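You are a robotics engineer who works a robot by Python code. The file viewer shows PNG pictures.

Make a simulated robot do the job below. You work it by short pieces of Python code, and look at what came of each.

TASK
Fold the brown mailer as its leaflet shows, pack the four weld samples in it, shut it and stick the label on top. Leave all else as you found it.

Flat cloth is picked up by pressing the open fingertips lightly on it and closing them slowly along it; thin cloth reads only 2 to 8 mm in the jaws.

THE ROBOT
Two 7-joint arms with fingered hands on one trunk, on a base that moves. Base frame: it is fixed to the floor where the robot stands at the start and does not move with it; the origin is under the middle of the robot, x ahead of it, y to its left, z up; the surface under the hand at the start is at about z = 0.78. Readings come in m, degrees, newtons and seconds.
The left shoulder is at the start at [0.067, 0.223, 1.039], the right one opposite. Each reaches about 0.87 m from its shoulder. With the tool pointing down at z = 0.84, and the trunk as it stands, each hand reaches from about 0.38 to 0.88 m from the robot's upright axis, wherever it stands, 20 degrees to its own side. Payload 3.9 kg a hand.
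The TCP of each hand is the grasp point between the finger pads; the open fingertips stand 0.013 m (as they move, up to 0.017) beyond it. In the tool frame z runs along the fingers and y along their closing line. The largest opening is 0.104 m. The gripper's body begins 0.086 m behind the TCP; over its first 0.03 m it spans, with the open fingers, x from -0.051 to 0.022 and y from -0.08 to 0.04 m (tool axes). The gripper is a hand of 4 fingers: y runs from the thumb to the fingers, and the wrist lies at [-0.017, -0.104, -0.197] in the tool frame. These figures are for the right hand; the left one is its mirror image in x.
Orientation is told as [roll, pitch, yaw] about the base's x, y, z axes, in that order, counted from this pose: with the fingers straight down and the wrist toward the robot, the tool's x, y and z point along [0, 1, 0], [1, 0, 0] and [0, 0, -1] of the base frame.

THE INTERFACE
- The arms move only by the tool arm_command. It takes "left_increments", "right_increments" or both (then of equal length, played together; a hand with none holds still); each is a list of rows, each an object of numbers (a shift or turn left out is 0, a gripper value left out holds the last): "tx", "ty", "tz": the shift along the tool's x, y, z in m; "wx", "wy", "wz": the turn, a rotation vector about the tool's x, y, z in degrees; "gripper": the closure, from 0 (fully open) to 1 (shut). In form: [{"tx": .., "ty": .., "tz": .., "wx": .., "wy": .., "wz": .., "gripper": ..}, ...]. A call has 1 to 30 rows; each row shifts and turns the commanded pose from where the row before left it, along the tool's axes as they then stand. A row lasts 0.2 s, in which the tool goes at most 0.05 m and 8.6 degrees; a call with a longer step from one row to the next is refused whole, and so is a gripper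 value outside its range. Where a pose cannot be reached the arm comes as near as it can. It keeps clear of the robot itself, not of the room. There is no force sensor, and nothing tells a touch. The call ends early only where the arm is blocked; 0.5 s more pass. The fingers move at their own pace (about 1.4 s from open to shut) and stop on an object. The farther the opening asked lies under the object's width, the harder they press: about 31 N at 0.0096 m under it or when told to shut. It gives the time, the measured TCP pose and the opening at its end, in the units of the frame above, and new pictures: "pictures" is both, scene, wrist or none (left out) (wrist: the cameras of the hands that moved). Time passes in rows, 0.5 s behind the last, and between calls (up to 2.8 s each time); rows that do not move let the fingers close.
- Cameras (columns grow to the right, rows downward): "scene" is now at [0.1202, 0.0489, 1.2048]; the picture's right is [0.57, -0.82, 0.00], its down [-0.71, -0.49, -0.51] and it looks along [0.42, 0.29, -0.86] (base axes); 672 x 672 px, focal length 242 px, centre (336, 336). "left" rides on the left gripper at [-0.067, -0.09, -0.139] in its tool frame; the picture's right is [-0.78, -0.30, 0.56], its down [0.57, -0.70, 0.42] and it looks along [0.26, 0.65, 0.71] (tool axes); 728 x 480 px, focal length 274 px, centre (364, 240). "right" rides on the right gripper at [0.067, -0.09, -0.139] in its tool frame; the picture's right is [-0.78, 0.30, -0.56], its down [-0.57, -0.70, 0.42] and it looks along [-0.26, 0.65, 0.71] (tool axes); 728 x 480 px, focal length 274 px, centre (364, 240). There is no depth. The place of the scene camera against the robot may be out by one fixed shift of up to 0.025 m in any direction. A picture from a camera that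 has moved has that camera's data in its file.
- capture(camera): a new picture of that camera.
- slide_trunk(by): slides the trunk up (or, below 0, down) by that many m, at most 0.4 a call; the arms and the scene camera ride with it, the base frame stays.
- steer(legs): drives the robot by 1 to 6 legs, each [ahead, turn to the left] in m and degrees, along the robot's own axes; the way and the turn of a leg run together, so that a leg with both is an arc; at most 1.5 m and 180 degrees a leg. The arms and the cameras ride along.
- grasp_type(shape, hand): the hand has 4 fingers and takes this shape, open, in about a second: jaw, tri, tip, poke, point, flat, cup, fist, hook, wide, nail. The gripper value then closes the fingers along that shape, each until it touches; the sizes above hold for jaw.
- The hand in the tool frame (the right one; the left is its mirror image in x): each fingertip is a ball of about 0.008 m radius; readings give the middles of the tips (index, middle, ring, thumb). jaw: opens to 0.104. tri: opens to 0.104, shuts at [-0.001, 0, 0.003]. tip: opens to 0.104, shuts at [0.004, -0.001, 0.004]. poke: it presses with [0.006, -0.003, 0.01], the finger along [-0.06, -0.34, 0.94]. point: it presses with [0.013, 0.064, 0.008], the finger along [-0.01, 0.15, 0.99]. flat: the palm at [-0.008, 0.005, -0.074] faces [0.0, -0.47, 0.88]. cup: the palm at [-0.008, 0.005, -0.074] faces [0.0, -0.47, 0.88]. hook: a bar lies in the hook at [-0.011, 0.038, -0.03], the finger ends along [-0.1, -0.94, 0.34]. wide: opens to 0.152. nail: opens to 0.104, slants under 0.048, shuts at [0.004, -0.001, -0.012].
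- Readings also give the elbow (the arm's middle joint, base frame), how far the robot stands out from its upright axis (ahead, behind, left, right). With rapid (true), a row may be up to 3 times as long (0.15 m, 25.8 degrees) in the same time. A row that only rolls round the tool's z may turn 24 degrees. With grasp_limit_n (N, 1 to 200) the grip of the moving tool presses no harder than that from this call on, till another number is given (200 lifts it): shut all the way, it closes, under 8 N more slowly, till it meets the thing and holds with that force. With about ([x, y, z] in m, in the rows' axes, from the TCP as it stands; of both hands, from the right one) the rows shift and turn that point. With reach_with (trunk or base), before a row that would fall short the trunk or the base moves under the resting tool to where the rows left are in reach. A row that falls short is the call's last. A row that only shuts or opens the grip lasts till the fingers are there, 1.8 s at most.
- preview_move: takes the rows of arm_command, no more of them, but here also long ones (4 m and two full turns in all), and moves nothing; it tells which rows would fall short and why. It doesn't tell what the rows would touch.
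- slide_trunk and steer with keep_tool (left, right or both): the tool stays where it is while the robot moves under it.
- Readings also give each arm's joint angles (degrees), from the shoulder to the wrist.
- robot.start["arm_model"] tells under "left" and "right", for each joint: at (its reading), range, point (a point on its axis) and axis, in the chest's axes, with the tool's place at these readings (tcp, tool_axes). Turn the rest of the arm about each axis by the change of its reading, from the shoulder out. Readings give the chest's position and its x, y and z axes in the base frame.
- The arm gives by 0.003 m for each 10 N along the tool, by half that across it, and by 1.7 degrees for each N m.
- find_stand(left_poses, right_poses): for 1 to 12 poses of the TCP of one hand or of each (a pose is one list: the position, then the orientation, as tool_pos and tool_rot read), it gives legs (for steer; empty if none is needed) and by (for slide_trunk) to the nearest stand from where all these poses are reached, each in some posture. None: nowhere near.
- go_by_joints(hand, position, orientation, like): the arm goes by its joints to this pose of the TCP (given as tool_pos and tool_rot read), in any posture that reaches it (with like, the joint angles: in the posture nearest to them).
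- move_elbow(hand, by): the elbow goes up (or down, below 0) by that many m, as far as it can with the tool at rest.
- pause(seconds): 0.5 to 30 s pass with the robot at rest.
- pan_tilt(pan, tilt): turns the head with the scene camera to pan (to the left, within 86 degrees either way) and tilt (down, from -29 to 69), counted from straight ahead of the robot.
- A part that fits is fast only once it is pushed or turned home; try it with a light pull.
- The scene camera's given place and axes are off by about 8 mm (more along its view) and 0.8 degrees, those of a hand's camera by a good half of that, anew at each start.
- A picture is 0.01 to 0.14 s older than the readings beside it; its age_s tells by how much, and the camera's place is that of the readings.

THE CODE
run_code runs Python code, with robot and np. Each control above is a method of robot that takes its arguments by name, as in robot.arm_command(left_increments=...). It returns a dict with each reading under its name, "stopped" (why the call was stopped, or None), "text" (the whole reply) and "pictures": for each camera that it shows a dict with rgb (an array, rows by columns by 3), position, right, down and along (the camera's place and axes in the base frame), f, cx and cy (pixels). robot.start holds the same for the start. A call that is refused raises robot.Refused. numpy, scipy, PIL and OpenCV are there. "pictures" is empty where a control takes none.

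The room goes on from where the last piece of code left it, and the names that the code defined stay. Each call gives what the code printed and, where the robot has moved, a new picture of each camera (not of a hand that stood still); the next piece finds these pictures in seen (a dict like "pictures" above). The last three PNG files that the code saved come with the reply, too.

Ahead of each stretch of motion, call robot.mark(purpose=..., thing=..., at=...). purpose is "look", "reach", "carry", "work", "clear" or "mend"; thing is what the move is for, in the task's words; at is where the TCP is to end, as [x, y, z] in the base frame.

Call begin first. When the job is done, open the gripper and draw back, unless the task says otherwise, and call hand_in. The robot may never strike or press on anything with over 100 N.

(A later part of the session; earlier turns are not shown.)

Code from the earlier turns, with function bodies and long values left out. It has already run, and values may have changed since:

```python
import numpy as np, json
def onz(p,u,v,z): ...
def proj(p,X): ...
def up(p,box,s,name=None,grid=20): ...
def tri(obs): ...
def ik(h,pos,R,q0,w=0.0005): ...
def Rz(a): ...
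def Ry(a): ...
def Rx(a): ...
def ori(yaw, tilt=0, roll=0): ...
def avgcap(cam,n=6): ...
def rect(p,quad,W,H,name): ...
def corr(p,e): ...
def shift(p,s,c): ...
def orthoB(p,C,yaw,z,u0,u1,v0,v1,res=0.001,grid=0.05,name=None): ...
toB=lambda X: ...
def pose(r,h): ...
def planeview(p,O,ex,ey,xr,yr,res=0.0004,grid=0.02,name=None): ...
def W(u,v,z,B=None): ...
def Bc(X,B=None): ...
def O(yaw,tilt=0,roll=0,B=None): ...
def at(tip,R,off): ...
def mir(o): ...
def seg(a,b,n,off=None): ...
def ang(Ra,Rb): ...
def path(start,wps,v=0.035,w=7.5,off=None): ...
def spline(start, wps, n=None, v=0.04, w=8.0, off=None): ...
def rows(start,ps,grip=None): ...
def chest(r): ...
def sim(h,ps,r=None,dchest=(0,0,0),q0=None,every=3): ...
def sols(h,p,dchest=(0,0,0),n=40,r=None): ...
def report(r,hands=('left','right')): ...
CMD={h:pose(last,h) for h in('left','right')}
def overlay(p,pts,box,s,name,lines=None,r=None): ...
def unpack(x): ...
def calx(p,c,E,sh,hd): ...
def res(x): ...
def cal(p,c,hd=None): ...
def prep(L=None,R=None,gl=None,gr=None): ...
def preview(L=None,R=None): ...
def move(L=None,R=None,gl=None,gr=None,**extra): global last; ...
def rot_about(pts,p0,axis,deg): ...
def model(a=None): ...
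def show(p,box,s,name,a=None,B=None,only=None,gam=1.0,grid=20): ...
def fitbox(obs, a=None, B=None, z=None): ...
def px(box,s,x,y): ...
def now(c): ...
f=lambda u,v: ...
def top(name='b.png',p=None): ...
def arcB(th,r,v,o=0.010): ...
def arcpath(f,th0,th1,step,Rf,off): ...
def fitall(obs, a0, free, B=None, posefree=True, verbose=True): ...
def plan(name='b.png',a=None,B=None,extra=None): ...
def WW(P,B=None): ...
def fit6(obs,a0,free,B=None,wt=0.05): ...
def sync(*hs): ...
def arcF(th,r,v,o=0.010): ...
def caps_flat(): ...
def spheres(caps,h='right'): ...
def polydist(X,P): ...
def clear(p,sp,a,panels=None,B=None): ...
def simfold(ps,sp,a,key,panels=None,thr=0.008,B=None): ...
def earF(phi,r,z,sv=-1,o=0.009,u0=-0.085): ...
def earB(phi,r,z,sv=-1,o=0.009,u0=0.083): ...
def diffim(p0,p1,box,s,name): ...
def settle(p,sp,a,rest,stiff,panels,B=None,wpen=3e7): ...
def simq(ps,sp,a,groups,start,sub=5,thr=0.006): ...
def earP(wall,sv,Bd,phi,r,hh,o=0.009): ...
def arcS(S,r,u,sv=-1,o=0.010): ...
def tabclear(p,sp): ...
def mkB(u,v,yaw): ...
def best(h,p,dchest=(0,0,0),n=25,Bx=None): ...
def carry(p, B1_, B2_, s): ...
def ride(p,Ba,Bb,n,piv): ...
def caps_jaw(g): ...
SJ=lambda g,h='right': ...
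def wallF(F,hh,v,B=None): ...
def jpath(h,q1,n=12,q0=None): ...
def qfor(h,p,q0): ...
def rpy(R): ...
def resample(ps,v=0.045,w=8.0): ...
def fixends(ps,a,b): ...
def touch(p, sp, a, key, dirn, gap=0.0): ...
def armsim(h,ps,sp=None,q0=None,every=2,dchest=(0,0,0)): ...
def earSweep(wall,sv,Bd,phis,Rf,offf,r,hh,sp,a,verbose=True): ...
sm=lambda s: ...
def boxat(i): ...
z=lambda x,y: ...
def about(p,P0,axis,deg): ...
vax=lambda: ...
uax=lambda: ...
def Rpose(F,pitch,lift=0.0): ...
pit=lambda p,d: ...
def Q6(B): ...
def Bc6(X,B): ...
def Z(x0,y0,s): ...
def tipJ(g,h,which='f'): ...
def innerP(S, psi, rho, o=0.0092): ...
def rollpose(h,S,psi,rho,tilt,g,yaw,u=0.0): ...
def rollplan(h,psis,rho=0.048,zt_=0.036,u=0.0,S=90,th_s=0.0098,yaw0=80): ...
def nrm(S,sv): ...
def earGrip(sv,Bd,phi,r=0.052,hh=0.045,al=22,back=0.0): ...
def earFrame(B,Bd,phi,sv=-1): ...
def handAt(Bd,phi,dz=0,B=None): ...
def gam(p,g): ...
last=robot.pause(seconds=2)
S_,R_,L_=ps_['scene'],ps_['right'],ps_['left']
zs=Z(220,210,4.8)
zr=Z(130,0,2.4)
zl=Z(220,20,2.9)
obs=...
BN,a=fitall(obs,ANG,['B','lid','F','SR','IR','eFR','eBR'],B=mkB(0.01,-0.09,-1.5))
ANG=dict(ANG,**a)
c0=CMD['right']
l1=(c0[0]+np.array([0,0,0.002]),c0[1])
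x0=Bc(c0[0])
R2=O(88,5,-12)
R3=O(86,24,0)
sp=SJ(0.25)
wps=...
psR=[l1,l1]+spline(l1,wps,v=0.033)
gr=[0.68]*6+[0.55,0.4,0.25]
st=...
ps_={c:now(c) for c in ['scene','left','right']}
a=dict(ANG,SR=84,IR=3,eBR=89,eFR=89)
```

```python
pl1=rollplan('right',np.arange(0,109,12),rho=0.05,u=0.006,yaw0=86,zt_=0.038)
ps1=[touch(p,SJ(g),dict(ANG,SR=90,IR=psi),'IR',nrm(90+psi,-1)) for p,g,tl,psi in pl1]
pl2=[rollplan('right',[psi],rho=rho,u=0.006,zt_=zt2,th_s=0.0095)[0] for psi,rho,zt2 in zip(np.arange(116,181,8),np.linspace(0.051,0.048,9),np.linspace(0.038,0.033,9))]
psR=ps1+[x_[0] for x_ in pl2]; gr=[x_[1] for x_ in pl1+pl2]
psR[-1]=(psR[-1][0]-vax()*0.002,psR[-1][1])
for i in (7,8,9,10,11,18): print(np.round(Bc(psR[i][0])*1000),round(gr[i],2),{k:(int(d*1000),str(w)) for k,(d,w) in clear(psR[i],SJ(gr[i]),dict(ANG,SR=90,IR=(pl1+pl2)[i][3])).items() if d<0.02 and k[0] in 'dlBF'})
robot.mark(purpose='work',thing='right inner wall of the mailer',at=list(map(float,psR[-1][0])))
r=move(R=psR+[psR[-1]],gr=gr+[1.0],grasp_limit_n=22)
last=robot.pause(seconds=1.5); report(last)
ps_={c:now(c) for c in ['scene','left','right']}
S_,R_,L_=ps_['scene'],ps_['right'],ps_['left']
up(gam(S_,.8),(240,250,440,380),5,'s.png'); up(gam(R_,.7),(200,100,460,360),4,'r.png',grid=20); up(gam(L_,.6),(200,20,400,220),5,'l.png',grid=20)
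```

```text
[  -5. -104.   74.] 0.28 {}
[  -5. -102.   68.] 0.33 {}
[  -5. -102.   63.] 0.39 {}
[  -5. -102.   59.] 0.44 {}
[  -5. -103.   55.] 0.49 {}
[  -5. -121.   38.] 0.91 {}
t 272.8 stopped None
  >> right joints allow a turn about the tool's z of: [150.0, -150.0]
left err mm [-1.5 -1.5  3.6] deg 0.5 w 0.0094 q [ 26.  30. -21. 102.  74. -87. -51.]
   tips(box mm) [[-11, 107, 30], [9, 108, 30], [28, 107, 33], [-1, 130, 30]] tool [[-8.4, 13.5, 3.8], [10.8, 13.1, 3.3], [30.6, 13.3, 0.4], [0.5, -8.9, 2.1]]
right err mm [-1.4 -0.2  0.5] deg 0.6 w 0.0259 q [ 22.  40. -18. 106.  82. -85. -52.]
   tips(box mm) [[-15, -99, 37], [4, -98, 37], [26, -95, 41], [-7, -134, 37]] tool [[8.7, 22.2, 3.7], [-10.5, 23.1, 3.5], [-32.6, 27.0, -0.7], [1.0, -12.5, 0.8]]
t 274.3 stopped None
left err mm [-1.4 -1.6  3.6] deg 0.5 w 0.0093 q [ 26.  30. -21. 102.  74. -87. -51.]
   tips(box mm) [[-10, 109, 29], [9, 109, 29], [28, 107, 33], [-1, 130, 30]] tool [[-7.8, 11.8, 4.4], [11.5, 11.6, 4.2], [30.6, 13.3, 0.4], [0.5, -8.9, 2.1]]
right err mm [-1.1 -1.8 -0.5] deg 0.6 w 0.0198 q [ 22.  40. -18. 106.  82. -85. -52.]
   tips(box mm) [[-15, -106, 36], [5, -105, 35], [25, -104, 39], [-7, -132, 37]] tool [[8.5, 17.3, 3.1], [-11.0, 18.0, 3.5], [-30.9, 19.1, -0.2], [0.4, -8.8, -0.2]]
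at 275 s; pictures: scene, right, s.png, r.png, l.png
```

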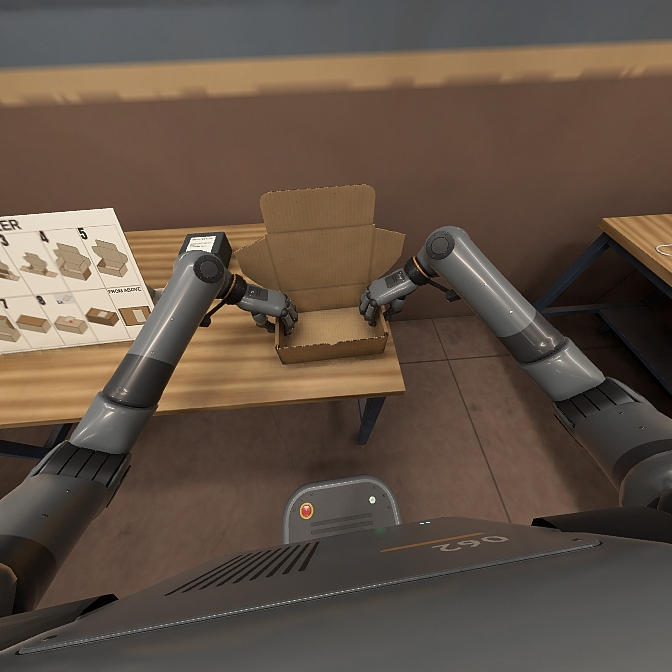

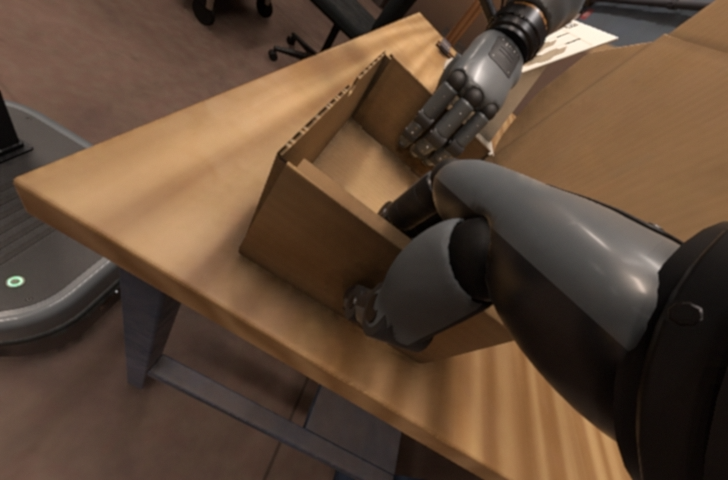

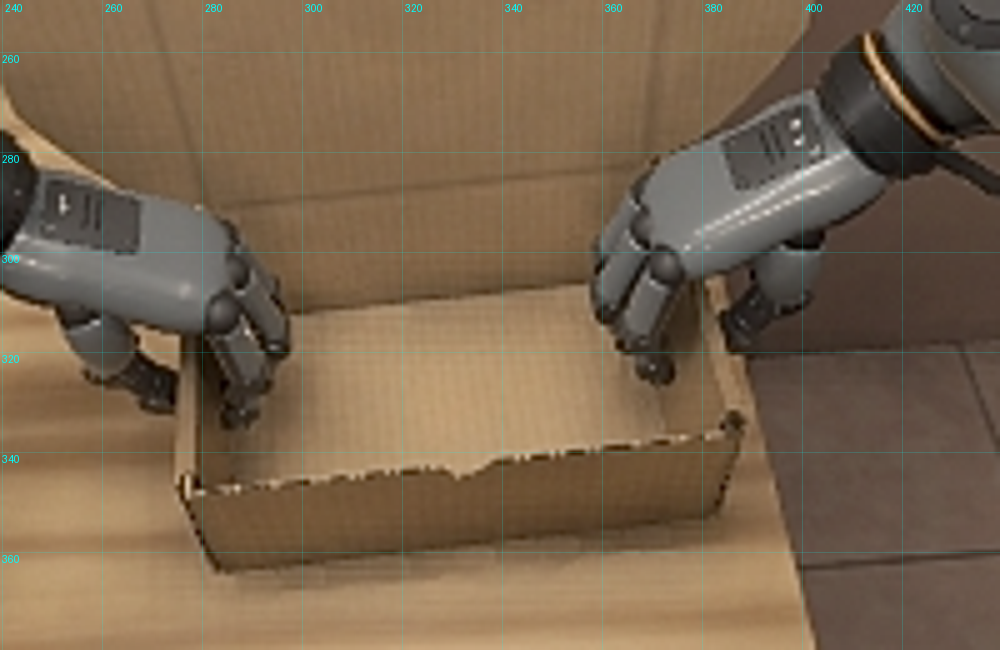

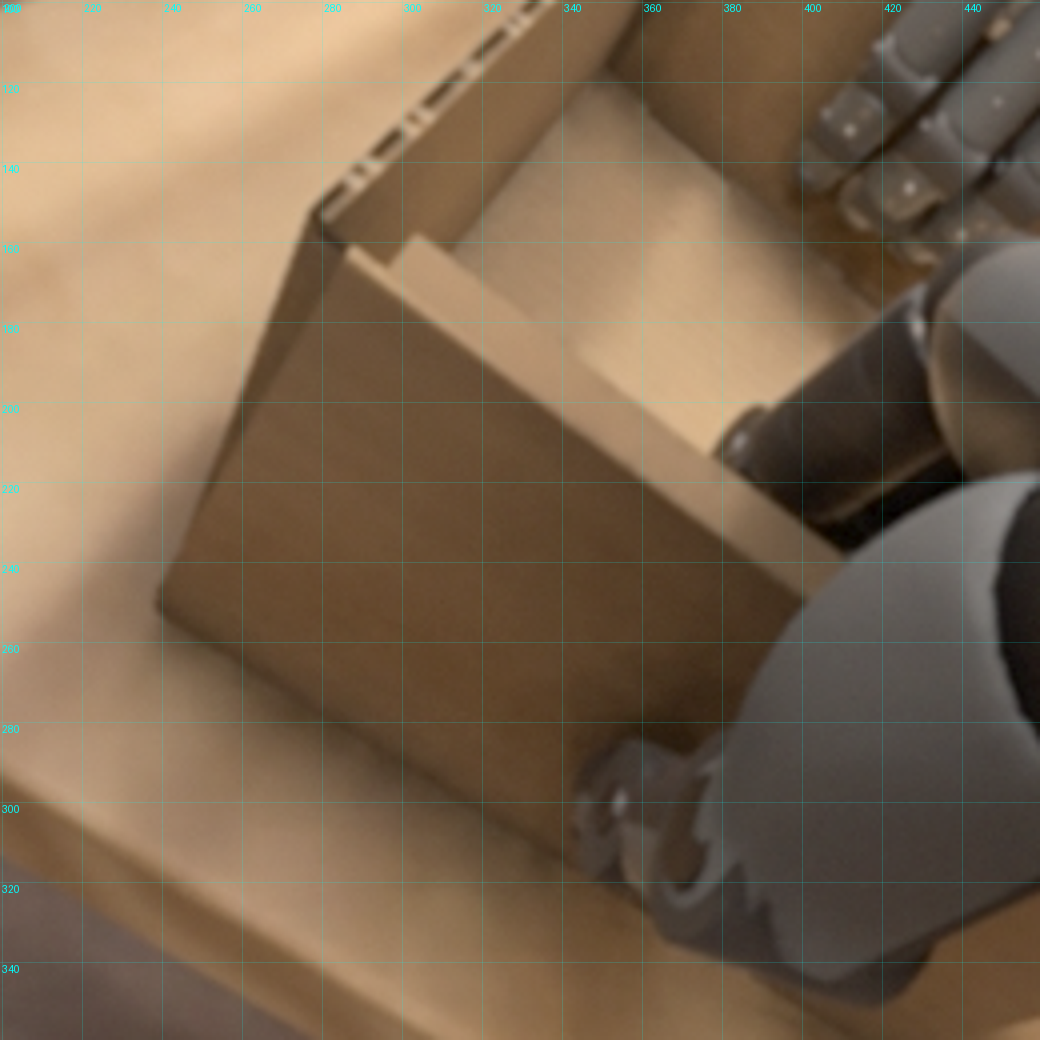

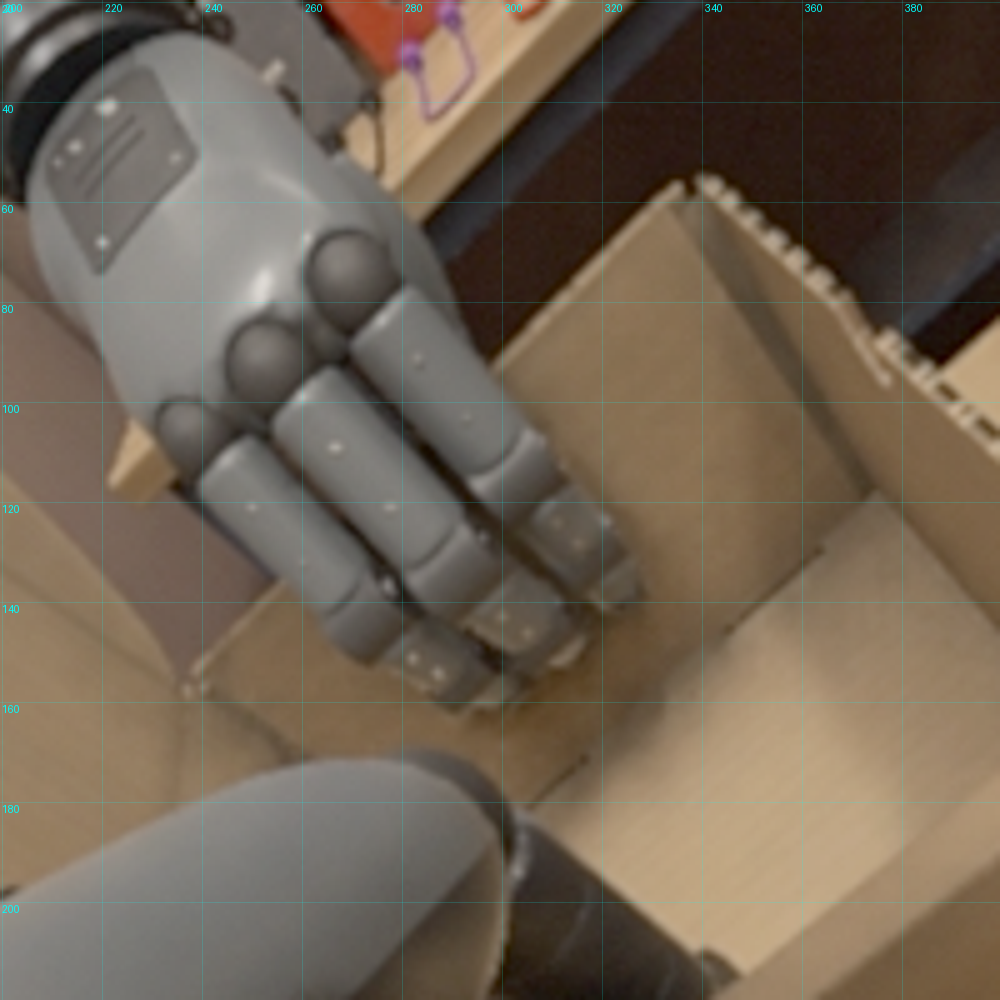

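```python
last=robot.pause(seconds=1.5); report(last)
ps_={c:now(c) for c in ['scene','left','right']}
S_,R_,L_=ps_['scene'],ps_['right'],ps_['left']
up(gam(R_,.7),(230,130,350,260),8,'r.png',grid=20); up(gam(L_,.6),(280,40,400,190),7,'l.png',grid=20)
```

```text
t 276.4 stopped None
left err mm [-1.6 -1.2  3.3] deg 0.3 w 0.0094 q [ 26.  30. -21. 102.  74. -87. -51.]
   tips(box mm) [[-10, 109, 29], [9, 109, 30], [29, 108, 33], [-2, 130, 30]] tool [[-7.8, 11.8, 4.4], [10.8, 12.0, 3.4], [30.9, 13.3, -0.3], [0.5, -8.9, 2.1]]
right err mm [-0.9 -2.4  0.7] deg 0.6 w 0.0135 q [ 22.  40. -18. 106.  82. -85. -52.]
   tips(box mm) [[-15, -111, 37], [4, -109, 36], [24, -109, 39], [-7, -131, 38]] tool [[9.2, 13.1, 3.0], [-10.3, 14.6, 3.5], [-30.1, 15.3, 0.6], [0.6, -7.3, 0.1]]
at 276 s; pictures: scene, r.png, l.png
```

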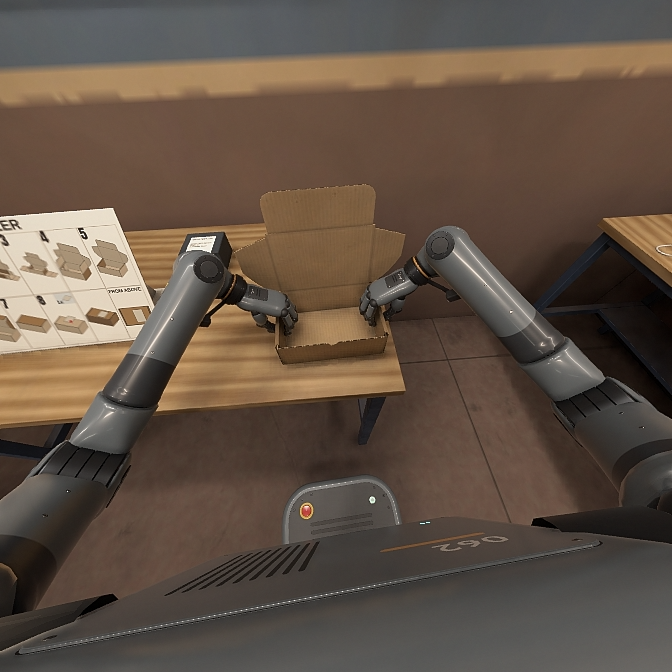

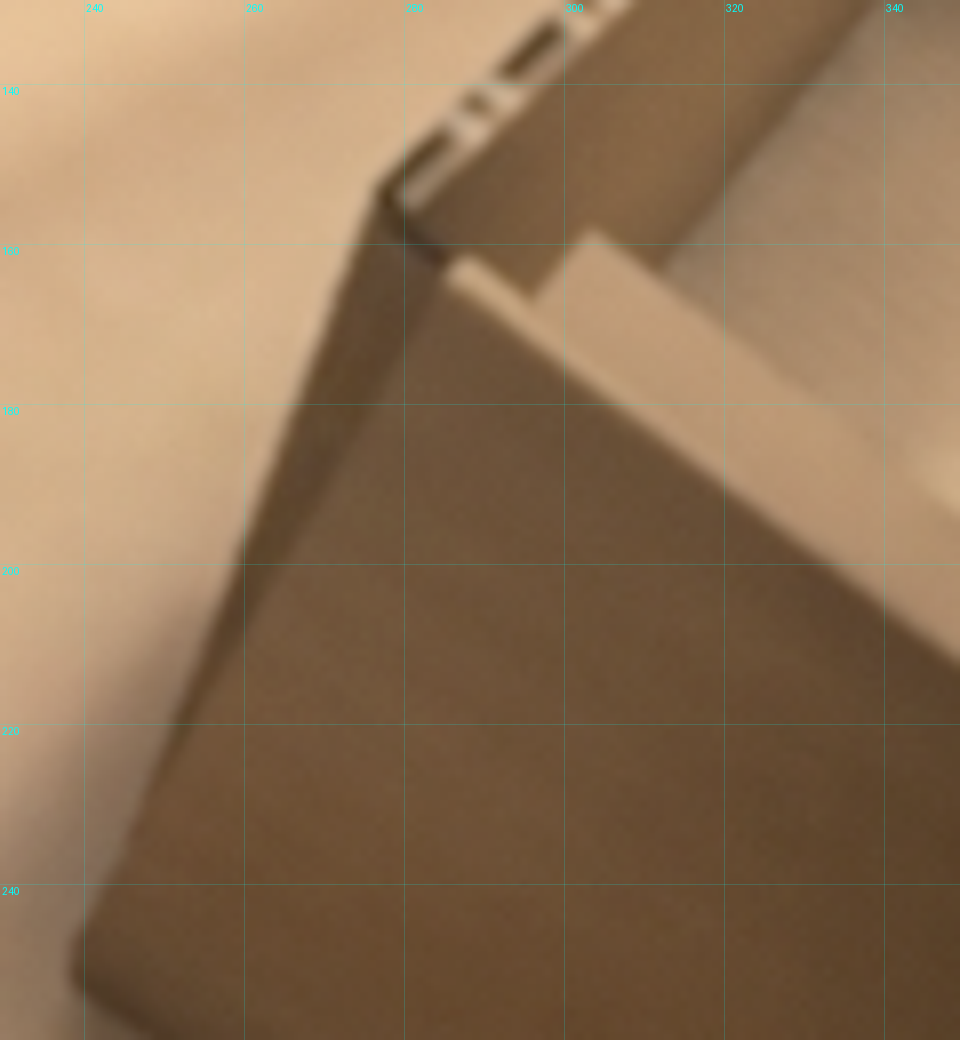

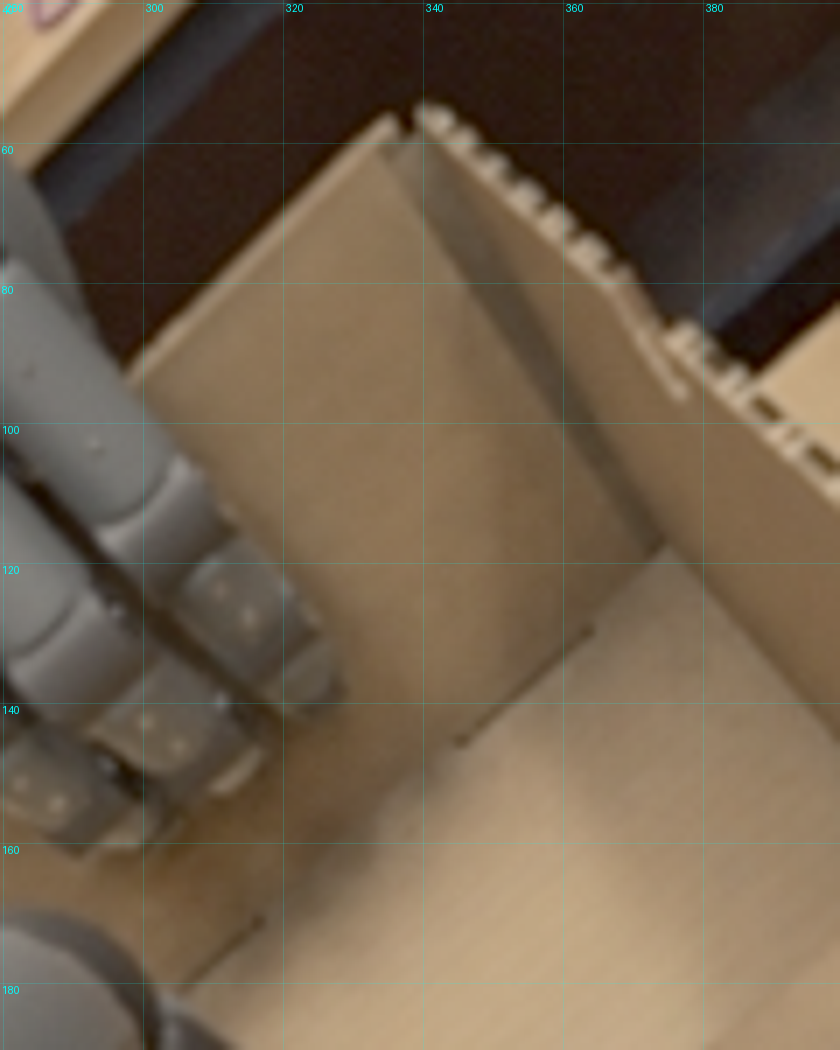

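```python
p0=CMD['right']; c=p0[0]+p0[1]@np.array([0,-0.001,0.002])
def tiltp(p,c,d,dz): 
    q=about(p,c,uax(),d); return (q[0]-np.array([0,0,dz]),q[1])
psR=[tiltp(p0,c,-d,dz) for d,dz in ((1.5,0.0015),(3,0.003),(4.5,0.0045),(6,0.006),(6,0.006))]
print([np.round(Bc(p[0]+p[1]@np.array([0,0.014,0.003]))-Bc(p[0]+p[1]@np.array([0,-0.008,0.003])),4) for p in (p0,psR[-1])])
robot.mark(purpose='work',thing='tabs of the right inner wall',at=list(map(float,psR[-1][0])))
r=move(R=psR)
p0=CMD['right']; psR=[(p0[0]-np.array([0,0,d]),p0[1]) for d in (0.001,0.002,0.003,0.004,0.004)]
r=move(R=psR,gr=1.0,grasp_limit_n=9)
ps_={c:now(c) for c in ['scene','left','right']}
S_,R_,L_=ps_['scene'],ps_['right'],ps_['left']
up(gam(R_,.7),(220,70,440,260),4.6,'r.png',grid=20); up(gam(L_,.6),(280,40,400,190),7,'l.png',grid=20); up(gam(S_,.8),(240,250,440,380),5,'s.png')
```

```text
[array([-0.    ,  0.0219,  0.0016]), array([ 0.    ,  0.022 , -0.0007])]
t 277.6 stopped None
  >> right joints allow a turn about the tool's z of: [150.0, -150.0]
left err mm [-1.7 -1.1  3.4] deg 0.3 w 0.0094 q [ 26.  30. -21. 102.  74. -87. -51.]
   tips(box mm) [[-10, 109, 29], [8, 109, 30], [29, 108, 34], [-2, 130, 30]] tool [[-7.8, 11.8, 4.4], [10.8, 12.0, 3.4], [30.9, 13.3, -0.3], [0.5, -8.9, 2.1]]
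right err mm [-1.1 -3.2  4.2] deg 0.4 w 0.0137 q [ 24.  41. -22. 107.  78. -86. -48.]
   tips(box mm) [[-15, -111, 33], [4, -110, 32], [25, -110, 36], [-7, -132, 36]] tool [[9.2, 13.1, 3.0], [-10.3, 14.6, 3.5], [-30.7, 14.1, -0.4], [0.6, -7.3, 0.1]]
t 279.1 stopped None
  >> right joints allow a turn about the tool's z of: [160.0, -150.0]
left err mm [-1.7 -1.1  3.3] deg 0.3 w 0.0094 q [ 26.  30. -21. 102.  74. -87. -51.]
   tips(box mm) [[-10, 109, 29], [8, 109, 30], [29, 108, 34], [-2, 130, 30]] tool [[-7.8, 11.8, 4.4], [10.8, 12.0, 3.4], [30.9, 13.3, -0.3], [0.5, -8.9, 2.1]]
right err mm [-0.9 -2.6  3.2] deg 0.5 w 0.013 q [ 24.  41. -22. 106.  77. -86. -49.]
   tips(box mm) [[-14, -110, 27], [6, -110, 26], [25, -109, 31], [-6, -131, 30]] tool [[7.8, 14.2, 3.5], [-11.5, 14.1, 4.7], [-31.1, 14.7, -0.6], [0.4, -7.4, 0.9]]
at 279 s; pictures: scene, right, r.png, l.png, s.png
```

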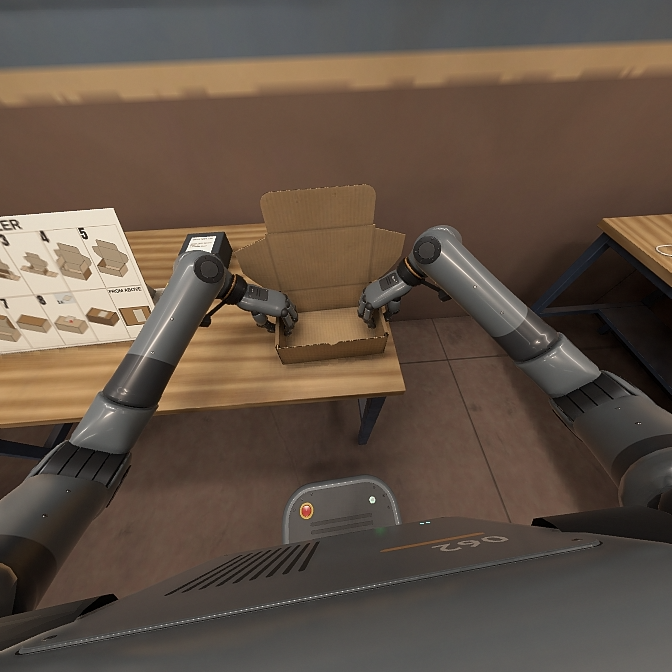

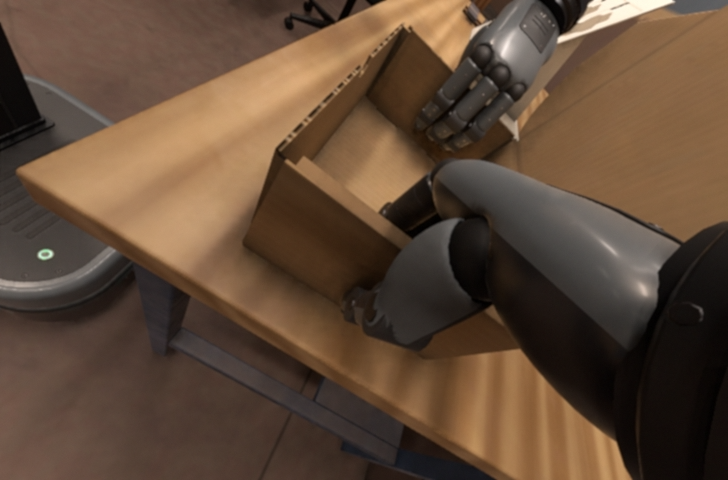

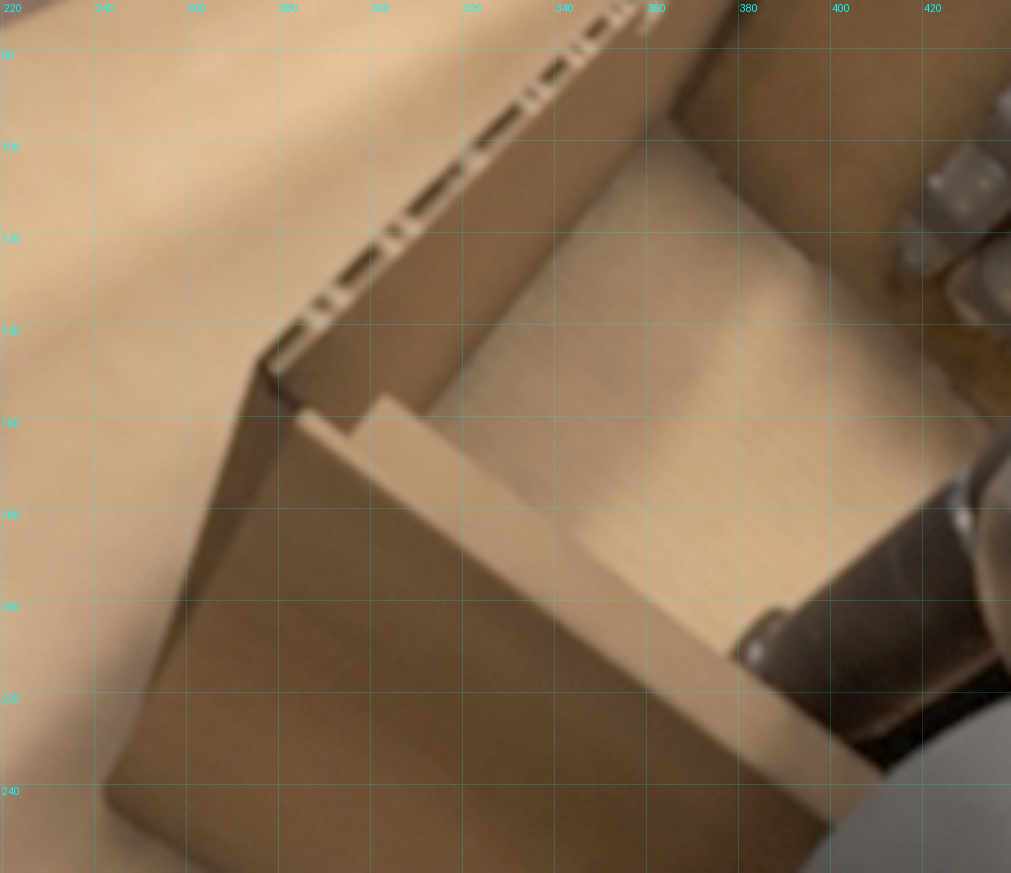

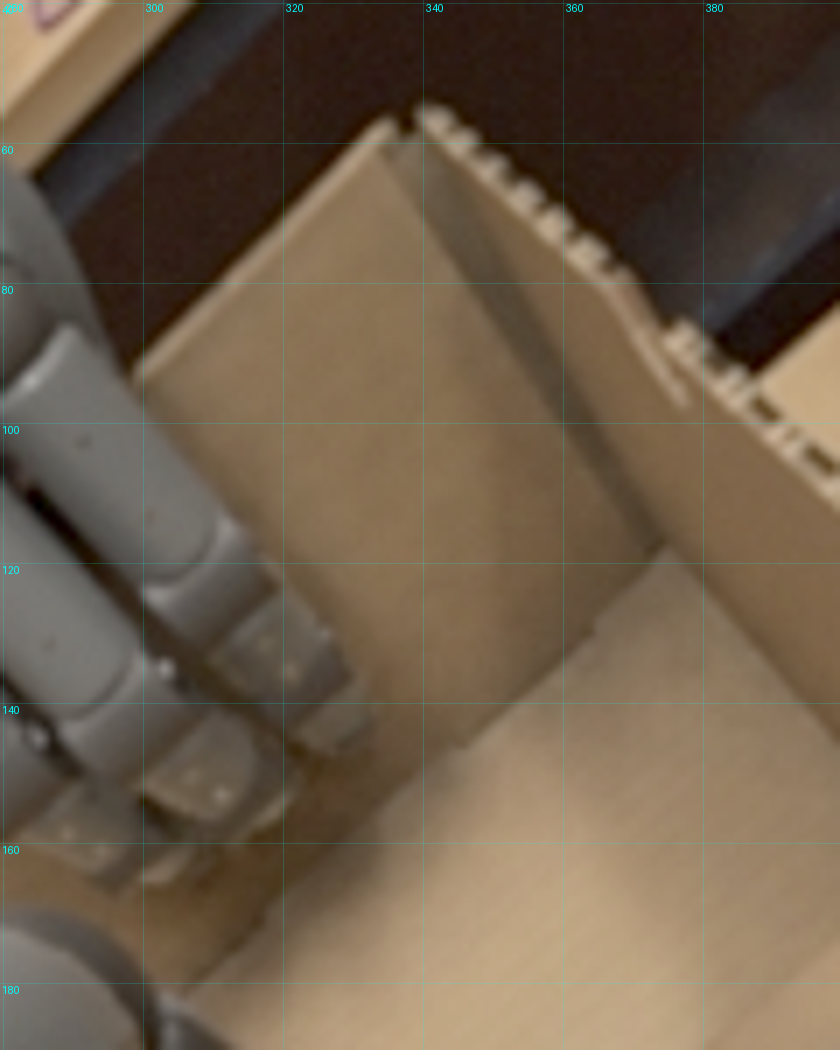

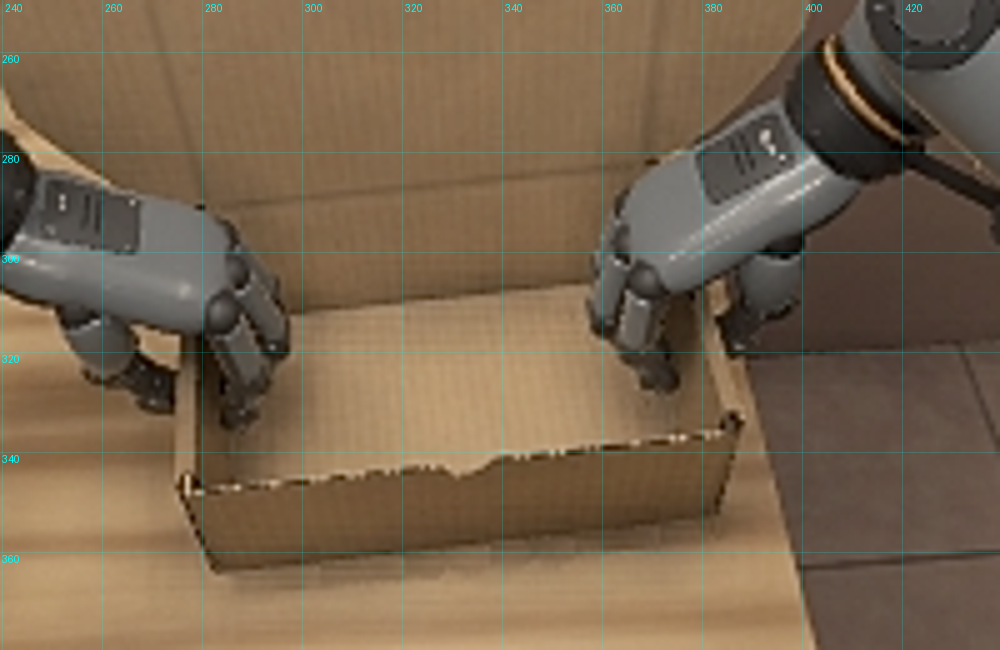

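```python
robot.mark(purpose='look',thing='weld samples',at=list(map(float,CMD['left'][0])))
last=robot.pan_tilt(pan=50,tilt=32)
pS=now('scene')
up(pS,(0,0,672,672),1.5,'s.png',grid=0)
up(pS,(240,220,400,340),6,'s2.png',grid=20)
```

```text
at 281 s; pictures: scene, s.png, s2.png
```

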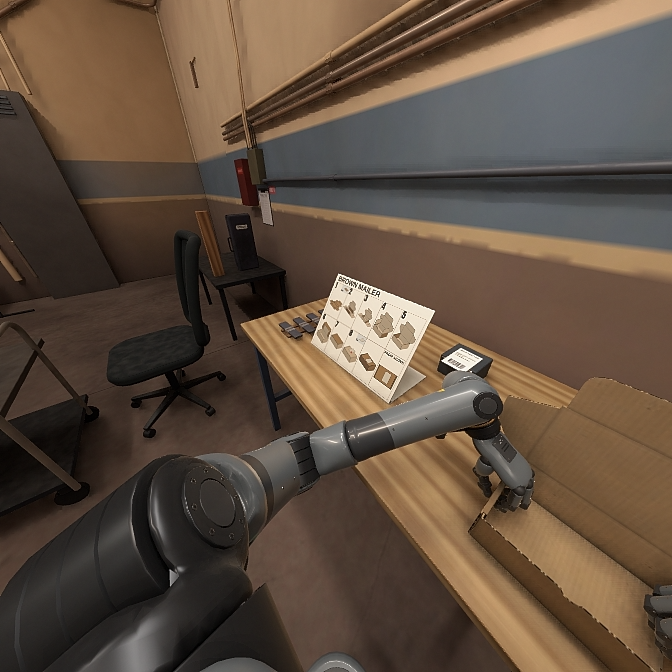

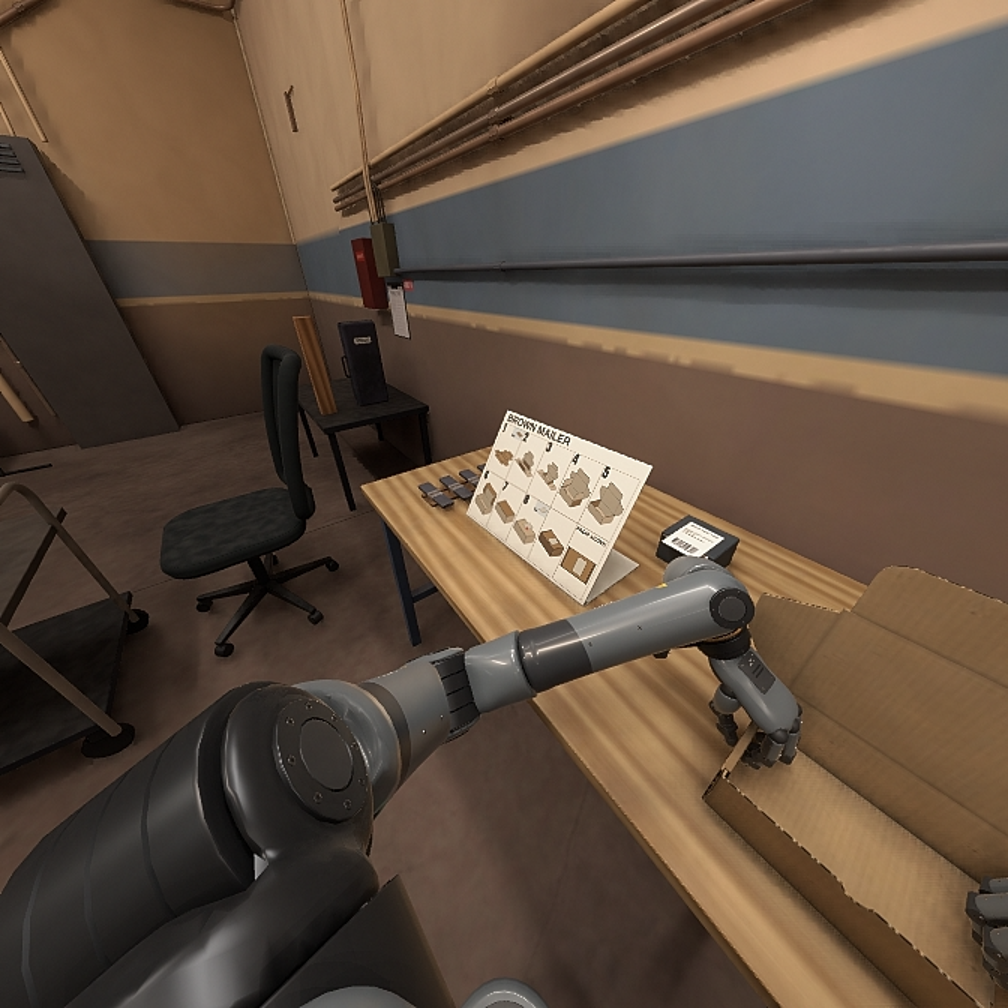

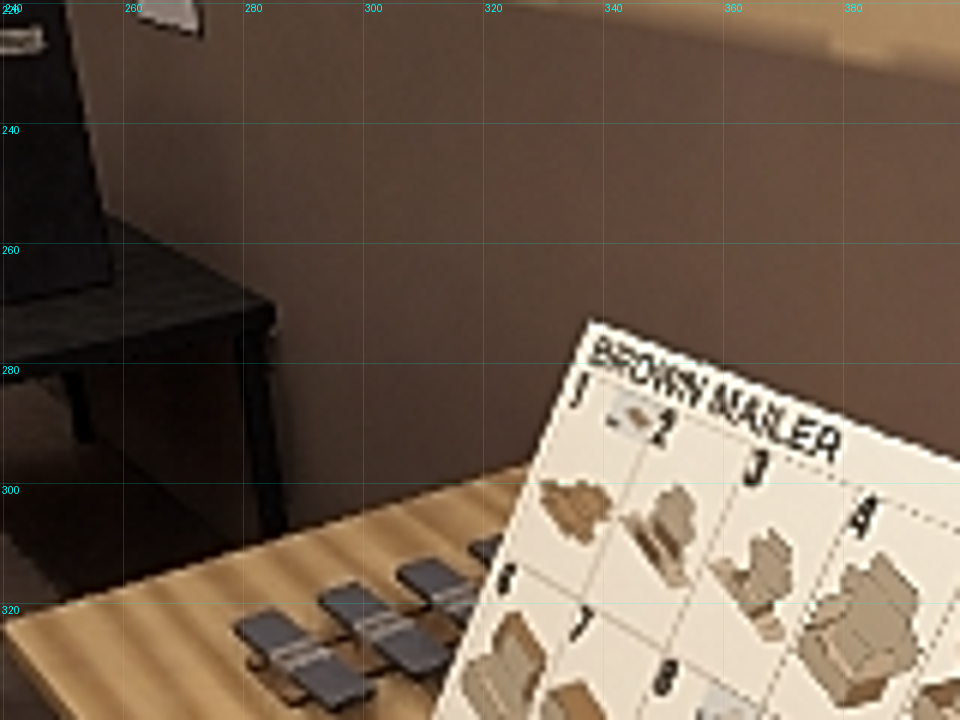

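```python
import inspect
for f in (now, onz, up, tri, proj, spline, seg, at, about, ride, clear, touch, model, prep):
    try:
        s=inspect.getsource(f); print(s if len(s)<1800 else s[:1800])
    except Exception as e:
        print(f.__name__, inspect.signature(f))
from PIL import Image
Image.fromarray(pS['rgb']).resize((1344,1344),Image.LANCZOS).save('a.png')
up(pS,(230,280,350,370),10,'b.png',grid=10)
```

```text
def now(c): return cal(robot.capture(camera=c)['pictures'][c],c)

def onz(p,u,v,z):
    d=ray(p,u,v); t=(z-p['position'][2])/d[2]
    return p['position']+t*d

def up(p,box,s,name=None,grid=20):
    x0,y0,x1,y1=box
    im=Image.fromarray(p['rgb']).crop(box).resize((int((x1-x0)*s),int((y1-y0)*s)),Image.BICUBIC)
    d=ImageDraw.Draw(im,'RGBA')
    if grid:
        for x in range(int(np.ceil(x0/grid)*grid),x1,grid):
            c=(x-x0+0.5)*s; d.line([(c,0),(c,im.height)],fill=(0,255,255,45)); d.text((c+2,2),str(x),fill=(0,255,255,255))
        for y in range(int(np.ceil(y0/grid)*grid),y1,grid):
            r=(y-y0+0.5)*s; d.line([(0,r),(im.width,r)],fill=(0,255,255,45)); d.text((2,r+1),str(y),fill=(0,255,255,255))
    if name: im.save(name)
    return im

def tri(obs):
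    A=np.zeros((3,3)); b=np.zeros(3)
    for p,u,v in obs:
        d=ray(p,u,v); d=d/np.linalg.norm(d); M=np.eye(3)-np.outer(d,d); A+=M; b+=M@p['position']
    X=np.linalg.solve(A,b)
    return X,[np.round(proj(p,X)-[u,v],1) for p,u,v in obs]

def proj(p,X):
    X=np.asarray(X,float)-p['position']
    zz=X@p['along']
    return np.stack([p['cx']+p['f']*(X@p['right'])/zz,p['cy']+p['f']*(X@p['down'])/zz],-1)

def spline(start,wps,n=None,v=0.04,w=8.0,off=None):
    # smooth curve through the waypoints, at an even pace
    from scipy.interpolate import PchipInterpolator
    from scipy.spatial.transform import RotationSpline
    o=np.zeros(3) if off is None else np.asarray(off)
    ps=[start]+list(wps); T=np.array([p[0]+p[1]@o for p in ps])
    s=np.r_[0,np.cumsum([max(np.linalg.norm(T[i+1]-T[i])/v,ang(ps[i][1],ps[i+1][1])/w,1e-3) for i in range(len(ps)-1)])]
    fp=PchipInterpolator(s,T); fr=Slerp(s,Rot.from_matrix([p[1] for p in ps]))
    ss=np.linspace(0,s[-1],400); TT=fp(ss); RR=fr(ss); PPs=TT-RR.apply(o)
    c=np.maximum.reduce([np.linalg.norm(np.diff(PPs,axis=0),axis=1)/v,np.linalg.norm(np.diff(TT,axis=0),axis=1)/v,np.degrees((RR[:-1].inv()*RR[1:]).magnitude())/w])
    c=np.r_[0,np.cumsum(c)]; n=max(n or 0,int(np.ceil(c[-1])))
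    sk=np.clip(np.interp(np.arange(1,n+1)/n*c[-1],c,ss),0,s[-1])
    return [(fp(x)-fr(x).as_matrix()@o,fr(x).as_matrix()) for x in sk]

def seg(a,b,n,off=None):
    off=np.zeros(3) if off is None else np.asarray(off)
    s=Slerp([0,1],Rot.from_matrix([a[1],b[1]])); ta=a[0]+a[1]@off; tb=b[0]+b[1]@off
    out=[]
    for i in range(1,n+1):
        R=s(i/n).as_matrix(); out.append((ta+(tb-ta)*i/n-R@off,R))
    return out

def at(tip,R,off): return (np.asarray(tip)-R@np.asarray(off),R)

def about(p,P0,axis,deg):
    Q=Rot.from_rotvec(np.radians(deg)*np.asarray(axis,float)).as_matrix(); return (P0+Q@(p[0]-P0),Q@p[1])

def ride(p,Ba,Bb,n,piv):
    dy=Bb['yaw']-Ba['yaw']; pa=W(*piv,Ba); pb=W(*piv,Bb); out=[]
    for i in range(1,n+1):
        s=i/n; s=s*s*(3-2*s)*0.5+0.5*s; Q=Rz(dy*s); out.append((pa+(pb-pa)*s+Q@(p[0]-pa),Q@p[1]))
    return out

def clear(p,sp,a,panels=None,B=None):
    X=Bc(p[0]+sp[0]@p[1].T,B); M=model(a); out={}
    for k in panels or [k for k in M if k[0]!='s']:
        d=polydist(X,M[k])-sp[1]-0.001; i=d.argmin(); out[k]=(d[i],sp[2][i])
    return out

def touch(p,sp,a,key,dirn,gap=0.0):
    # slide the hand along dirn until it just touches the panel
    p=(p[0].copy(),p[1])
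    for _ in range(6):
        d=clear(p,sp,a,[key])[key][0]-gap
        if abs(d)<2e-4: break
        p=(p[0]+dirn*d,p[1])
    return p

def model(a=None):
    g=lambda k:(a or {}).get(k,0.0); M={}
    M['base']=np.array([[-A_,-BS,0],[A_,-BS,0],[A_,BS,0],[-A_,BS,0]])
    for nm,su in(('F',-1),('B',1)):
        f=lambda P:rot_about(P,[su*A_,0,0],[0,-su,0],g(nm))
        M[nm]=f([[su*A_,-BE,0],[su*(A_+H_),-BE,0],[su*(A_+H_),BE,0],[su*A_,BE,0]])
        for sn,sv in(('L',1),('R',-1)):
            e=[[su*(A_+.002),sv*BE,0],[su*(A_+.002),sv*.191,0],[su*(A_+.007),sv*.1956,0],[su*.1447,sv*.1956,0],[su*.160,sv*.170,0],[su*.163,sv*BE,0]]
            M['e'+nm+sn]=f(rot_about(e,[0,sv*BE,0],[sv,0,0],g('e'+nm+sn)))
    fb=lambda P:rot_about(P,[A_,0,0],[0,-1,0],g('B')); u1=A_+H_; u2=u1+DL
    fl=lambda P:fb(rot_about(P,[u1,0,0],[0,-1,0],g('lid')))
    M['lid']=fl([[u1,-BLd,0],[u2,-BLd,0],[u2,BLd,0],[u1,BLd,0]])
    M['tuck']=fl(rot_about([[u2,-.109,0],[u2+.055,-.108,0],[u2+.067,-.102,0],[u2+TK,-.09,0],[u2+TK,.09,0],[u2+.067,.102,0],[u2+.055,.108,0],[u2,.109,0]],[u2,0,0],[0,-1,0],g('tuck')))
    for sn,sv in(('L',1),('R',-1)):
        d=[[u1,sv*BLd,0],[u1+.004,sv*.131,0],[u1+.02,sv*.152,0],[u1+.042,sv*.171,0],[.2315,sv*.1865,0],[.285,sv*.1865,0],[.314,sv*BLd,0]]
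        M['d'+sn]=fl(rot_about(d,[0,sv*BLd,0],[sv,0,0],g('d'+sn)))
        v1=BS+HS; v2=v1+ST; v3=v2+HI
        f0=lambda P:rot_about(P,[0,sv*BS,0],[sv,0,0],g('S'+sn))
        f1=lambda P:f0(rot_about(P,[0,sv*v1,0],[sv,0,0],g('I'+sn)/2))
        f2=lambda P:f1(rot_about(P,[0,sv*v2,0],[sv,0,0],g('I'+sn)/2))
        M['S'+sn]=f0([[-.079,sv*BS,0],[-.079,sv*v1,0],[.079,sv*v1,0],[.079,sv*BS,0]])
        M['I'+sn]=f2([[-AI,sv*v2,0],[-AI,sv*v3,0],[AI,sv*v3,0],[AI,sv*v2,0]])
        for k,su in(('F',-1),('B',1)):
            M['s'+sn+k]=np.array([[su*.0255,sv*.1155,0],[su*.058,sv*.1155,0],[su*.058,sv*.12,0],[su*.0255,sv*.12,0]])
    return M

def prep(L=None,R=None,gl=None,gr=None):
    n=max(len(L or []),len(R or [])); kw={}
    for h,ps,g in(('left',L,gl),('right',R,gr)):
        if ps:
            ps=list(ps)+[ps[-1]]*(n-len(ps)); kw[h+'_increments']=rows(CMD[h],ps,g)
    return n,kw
at 281 s; pictures: a.png, b.png
```

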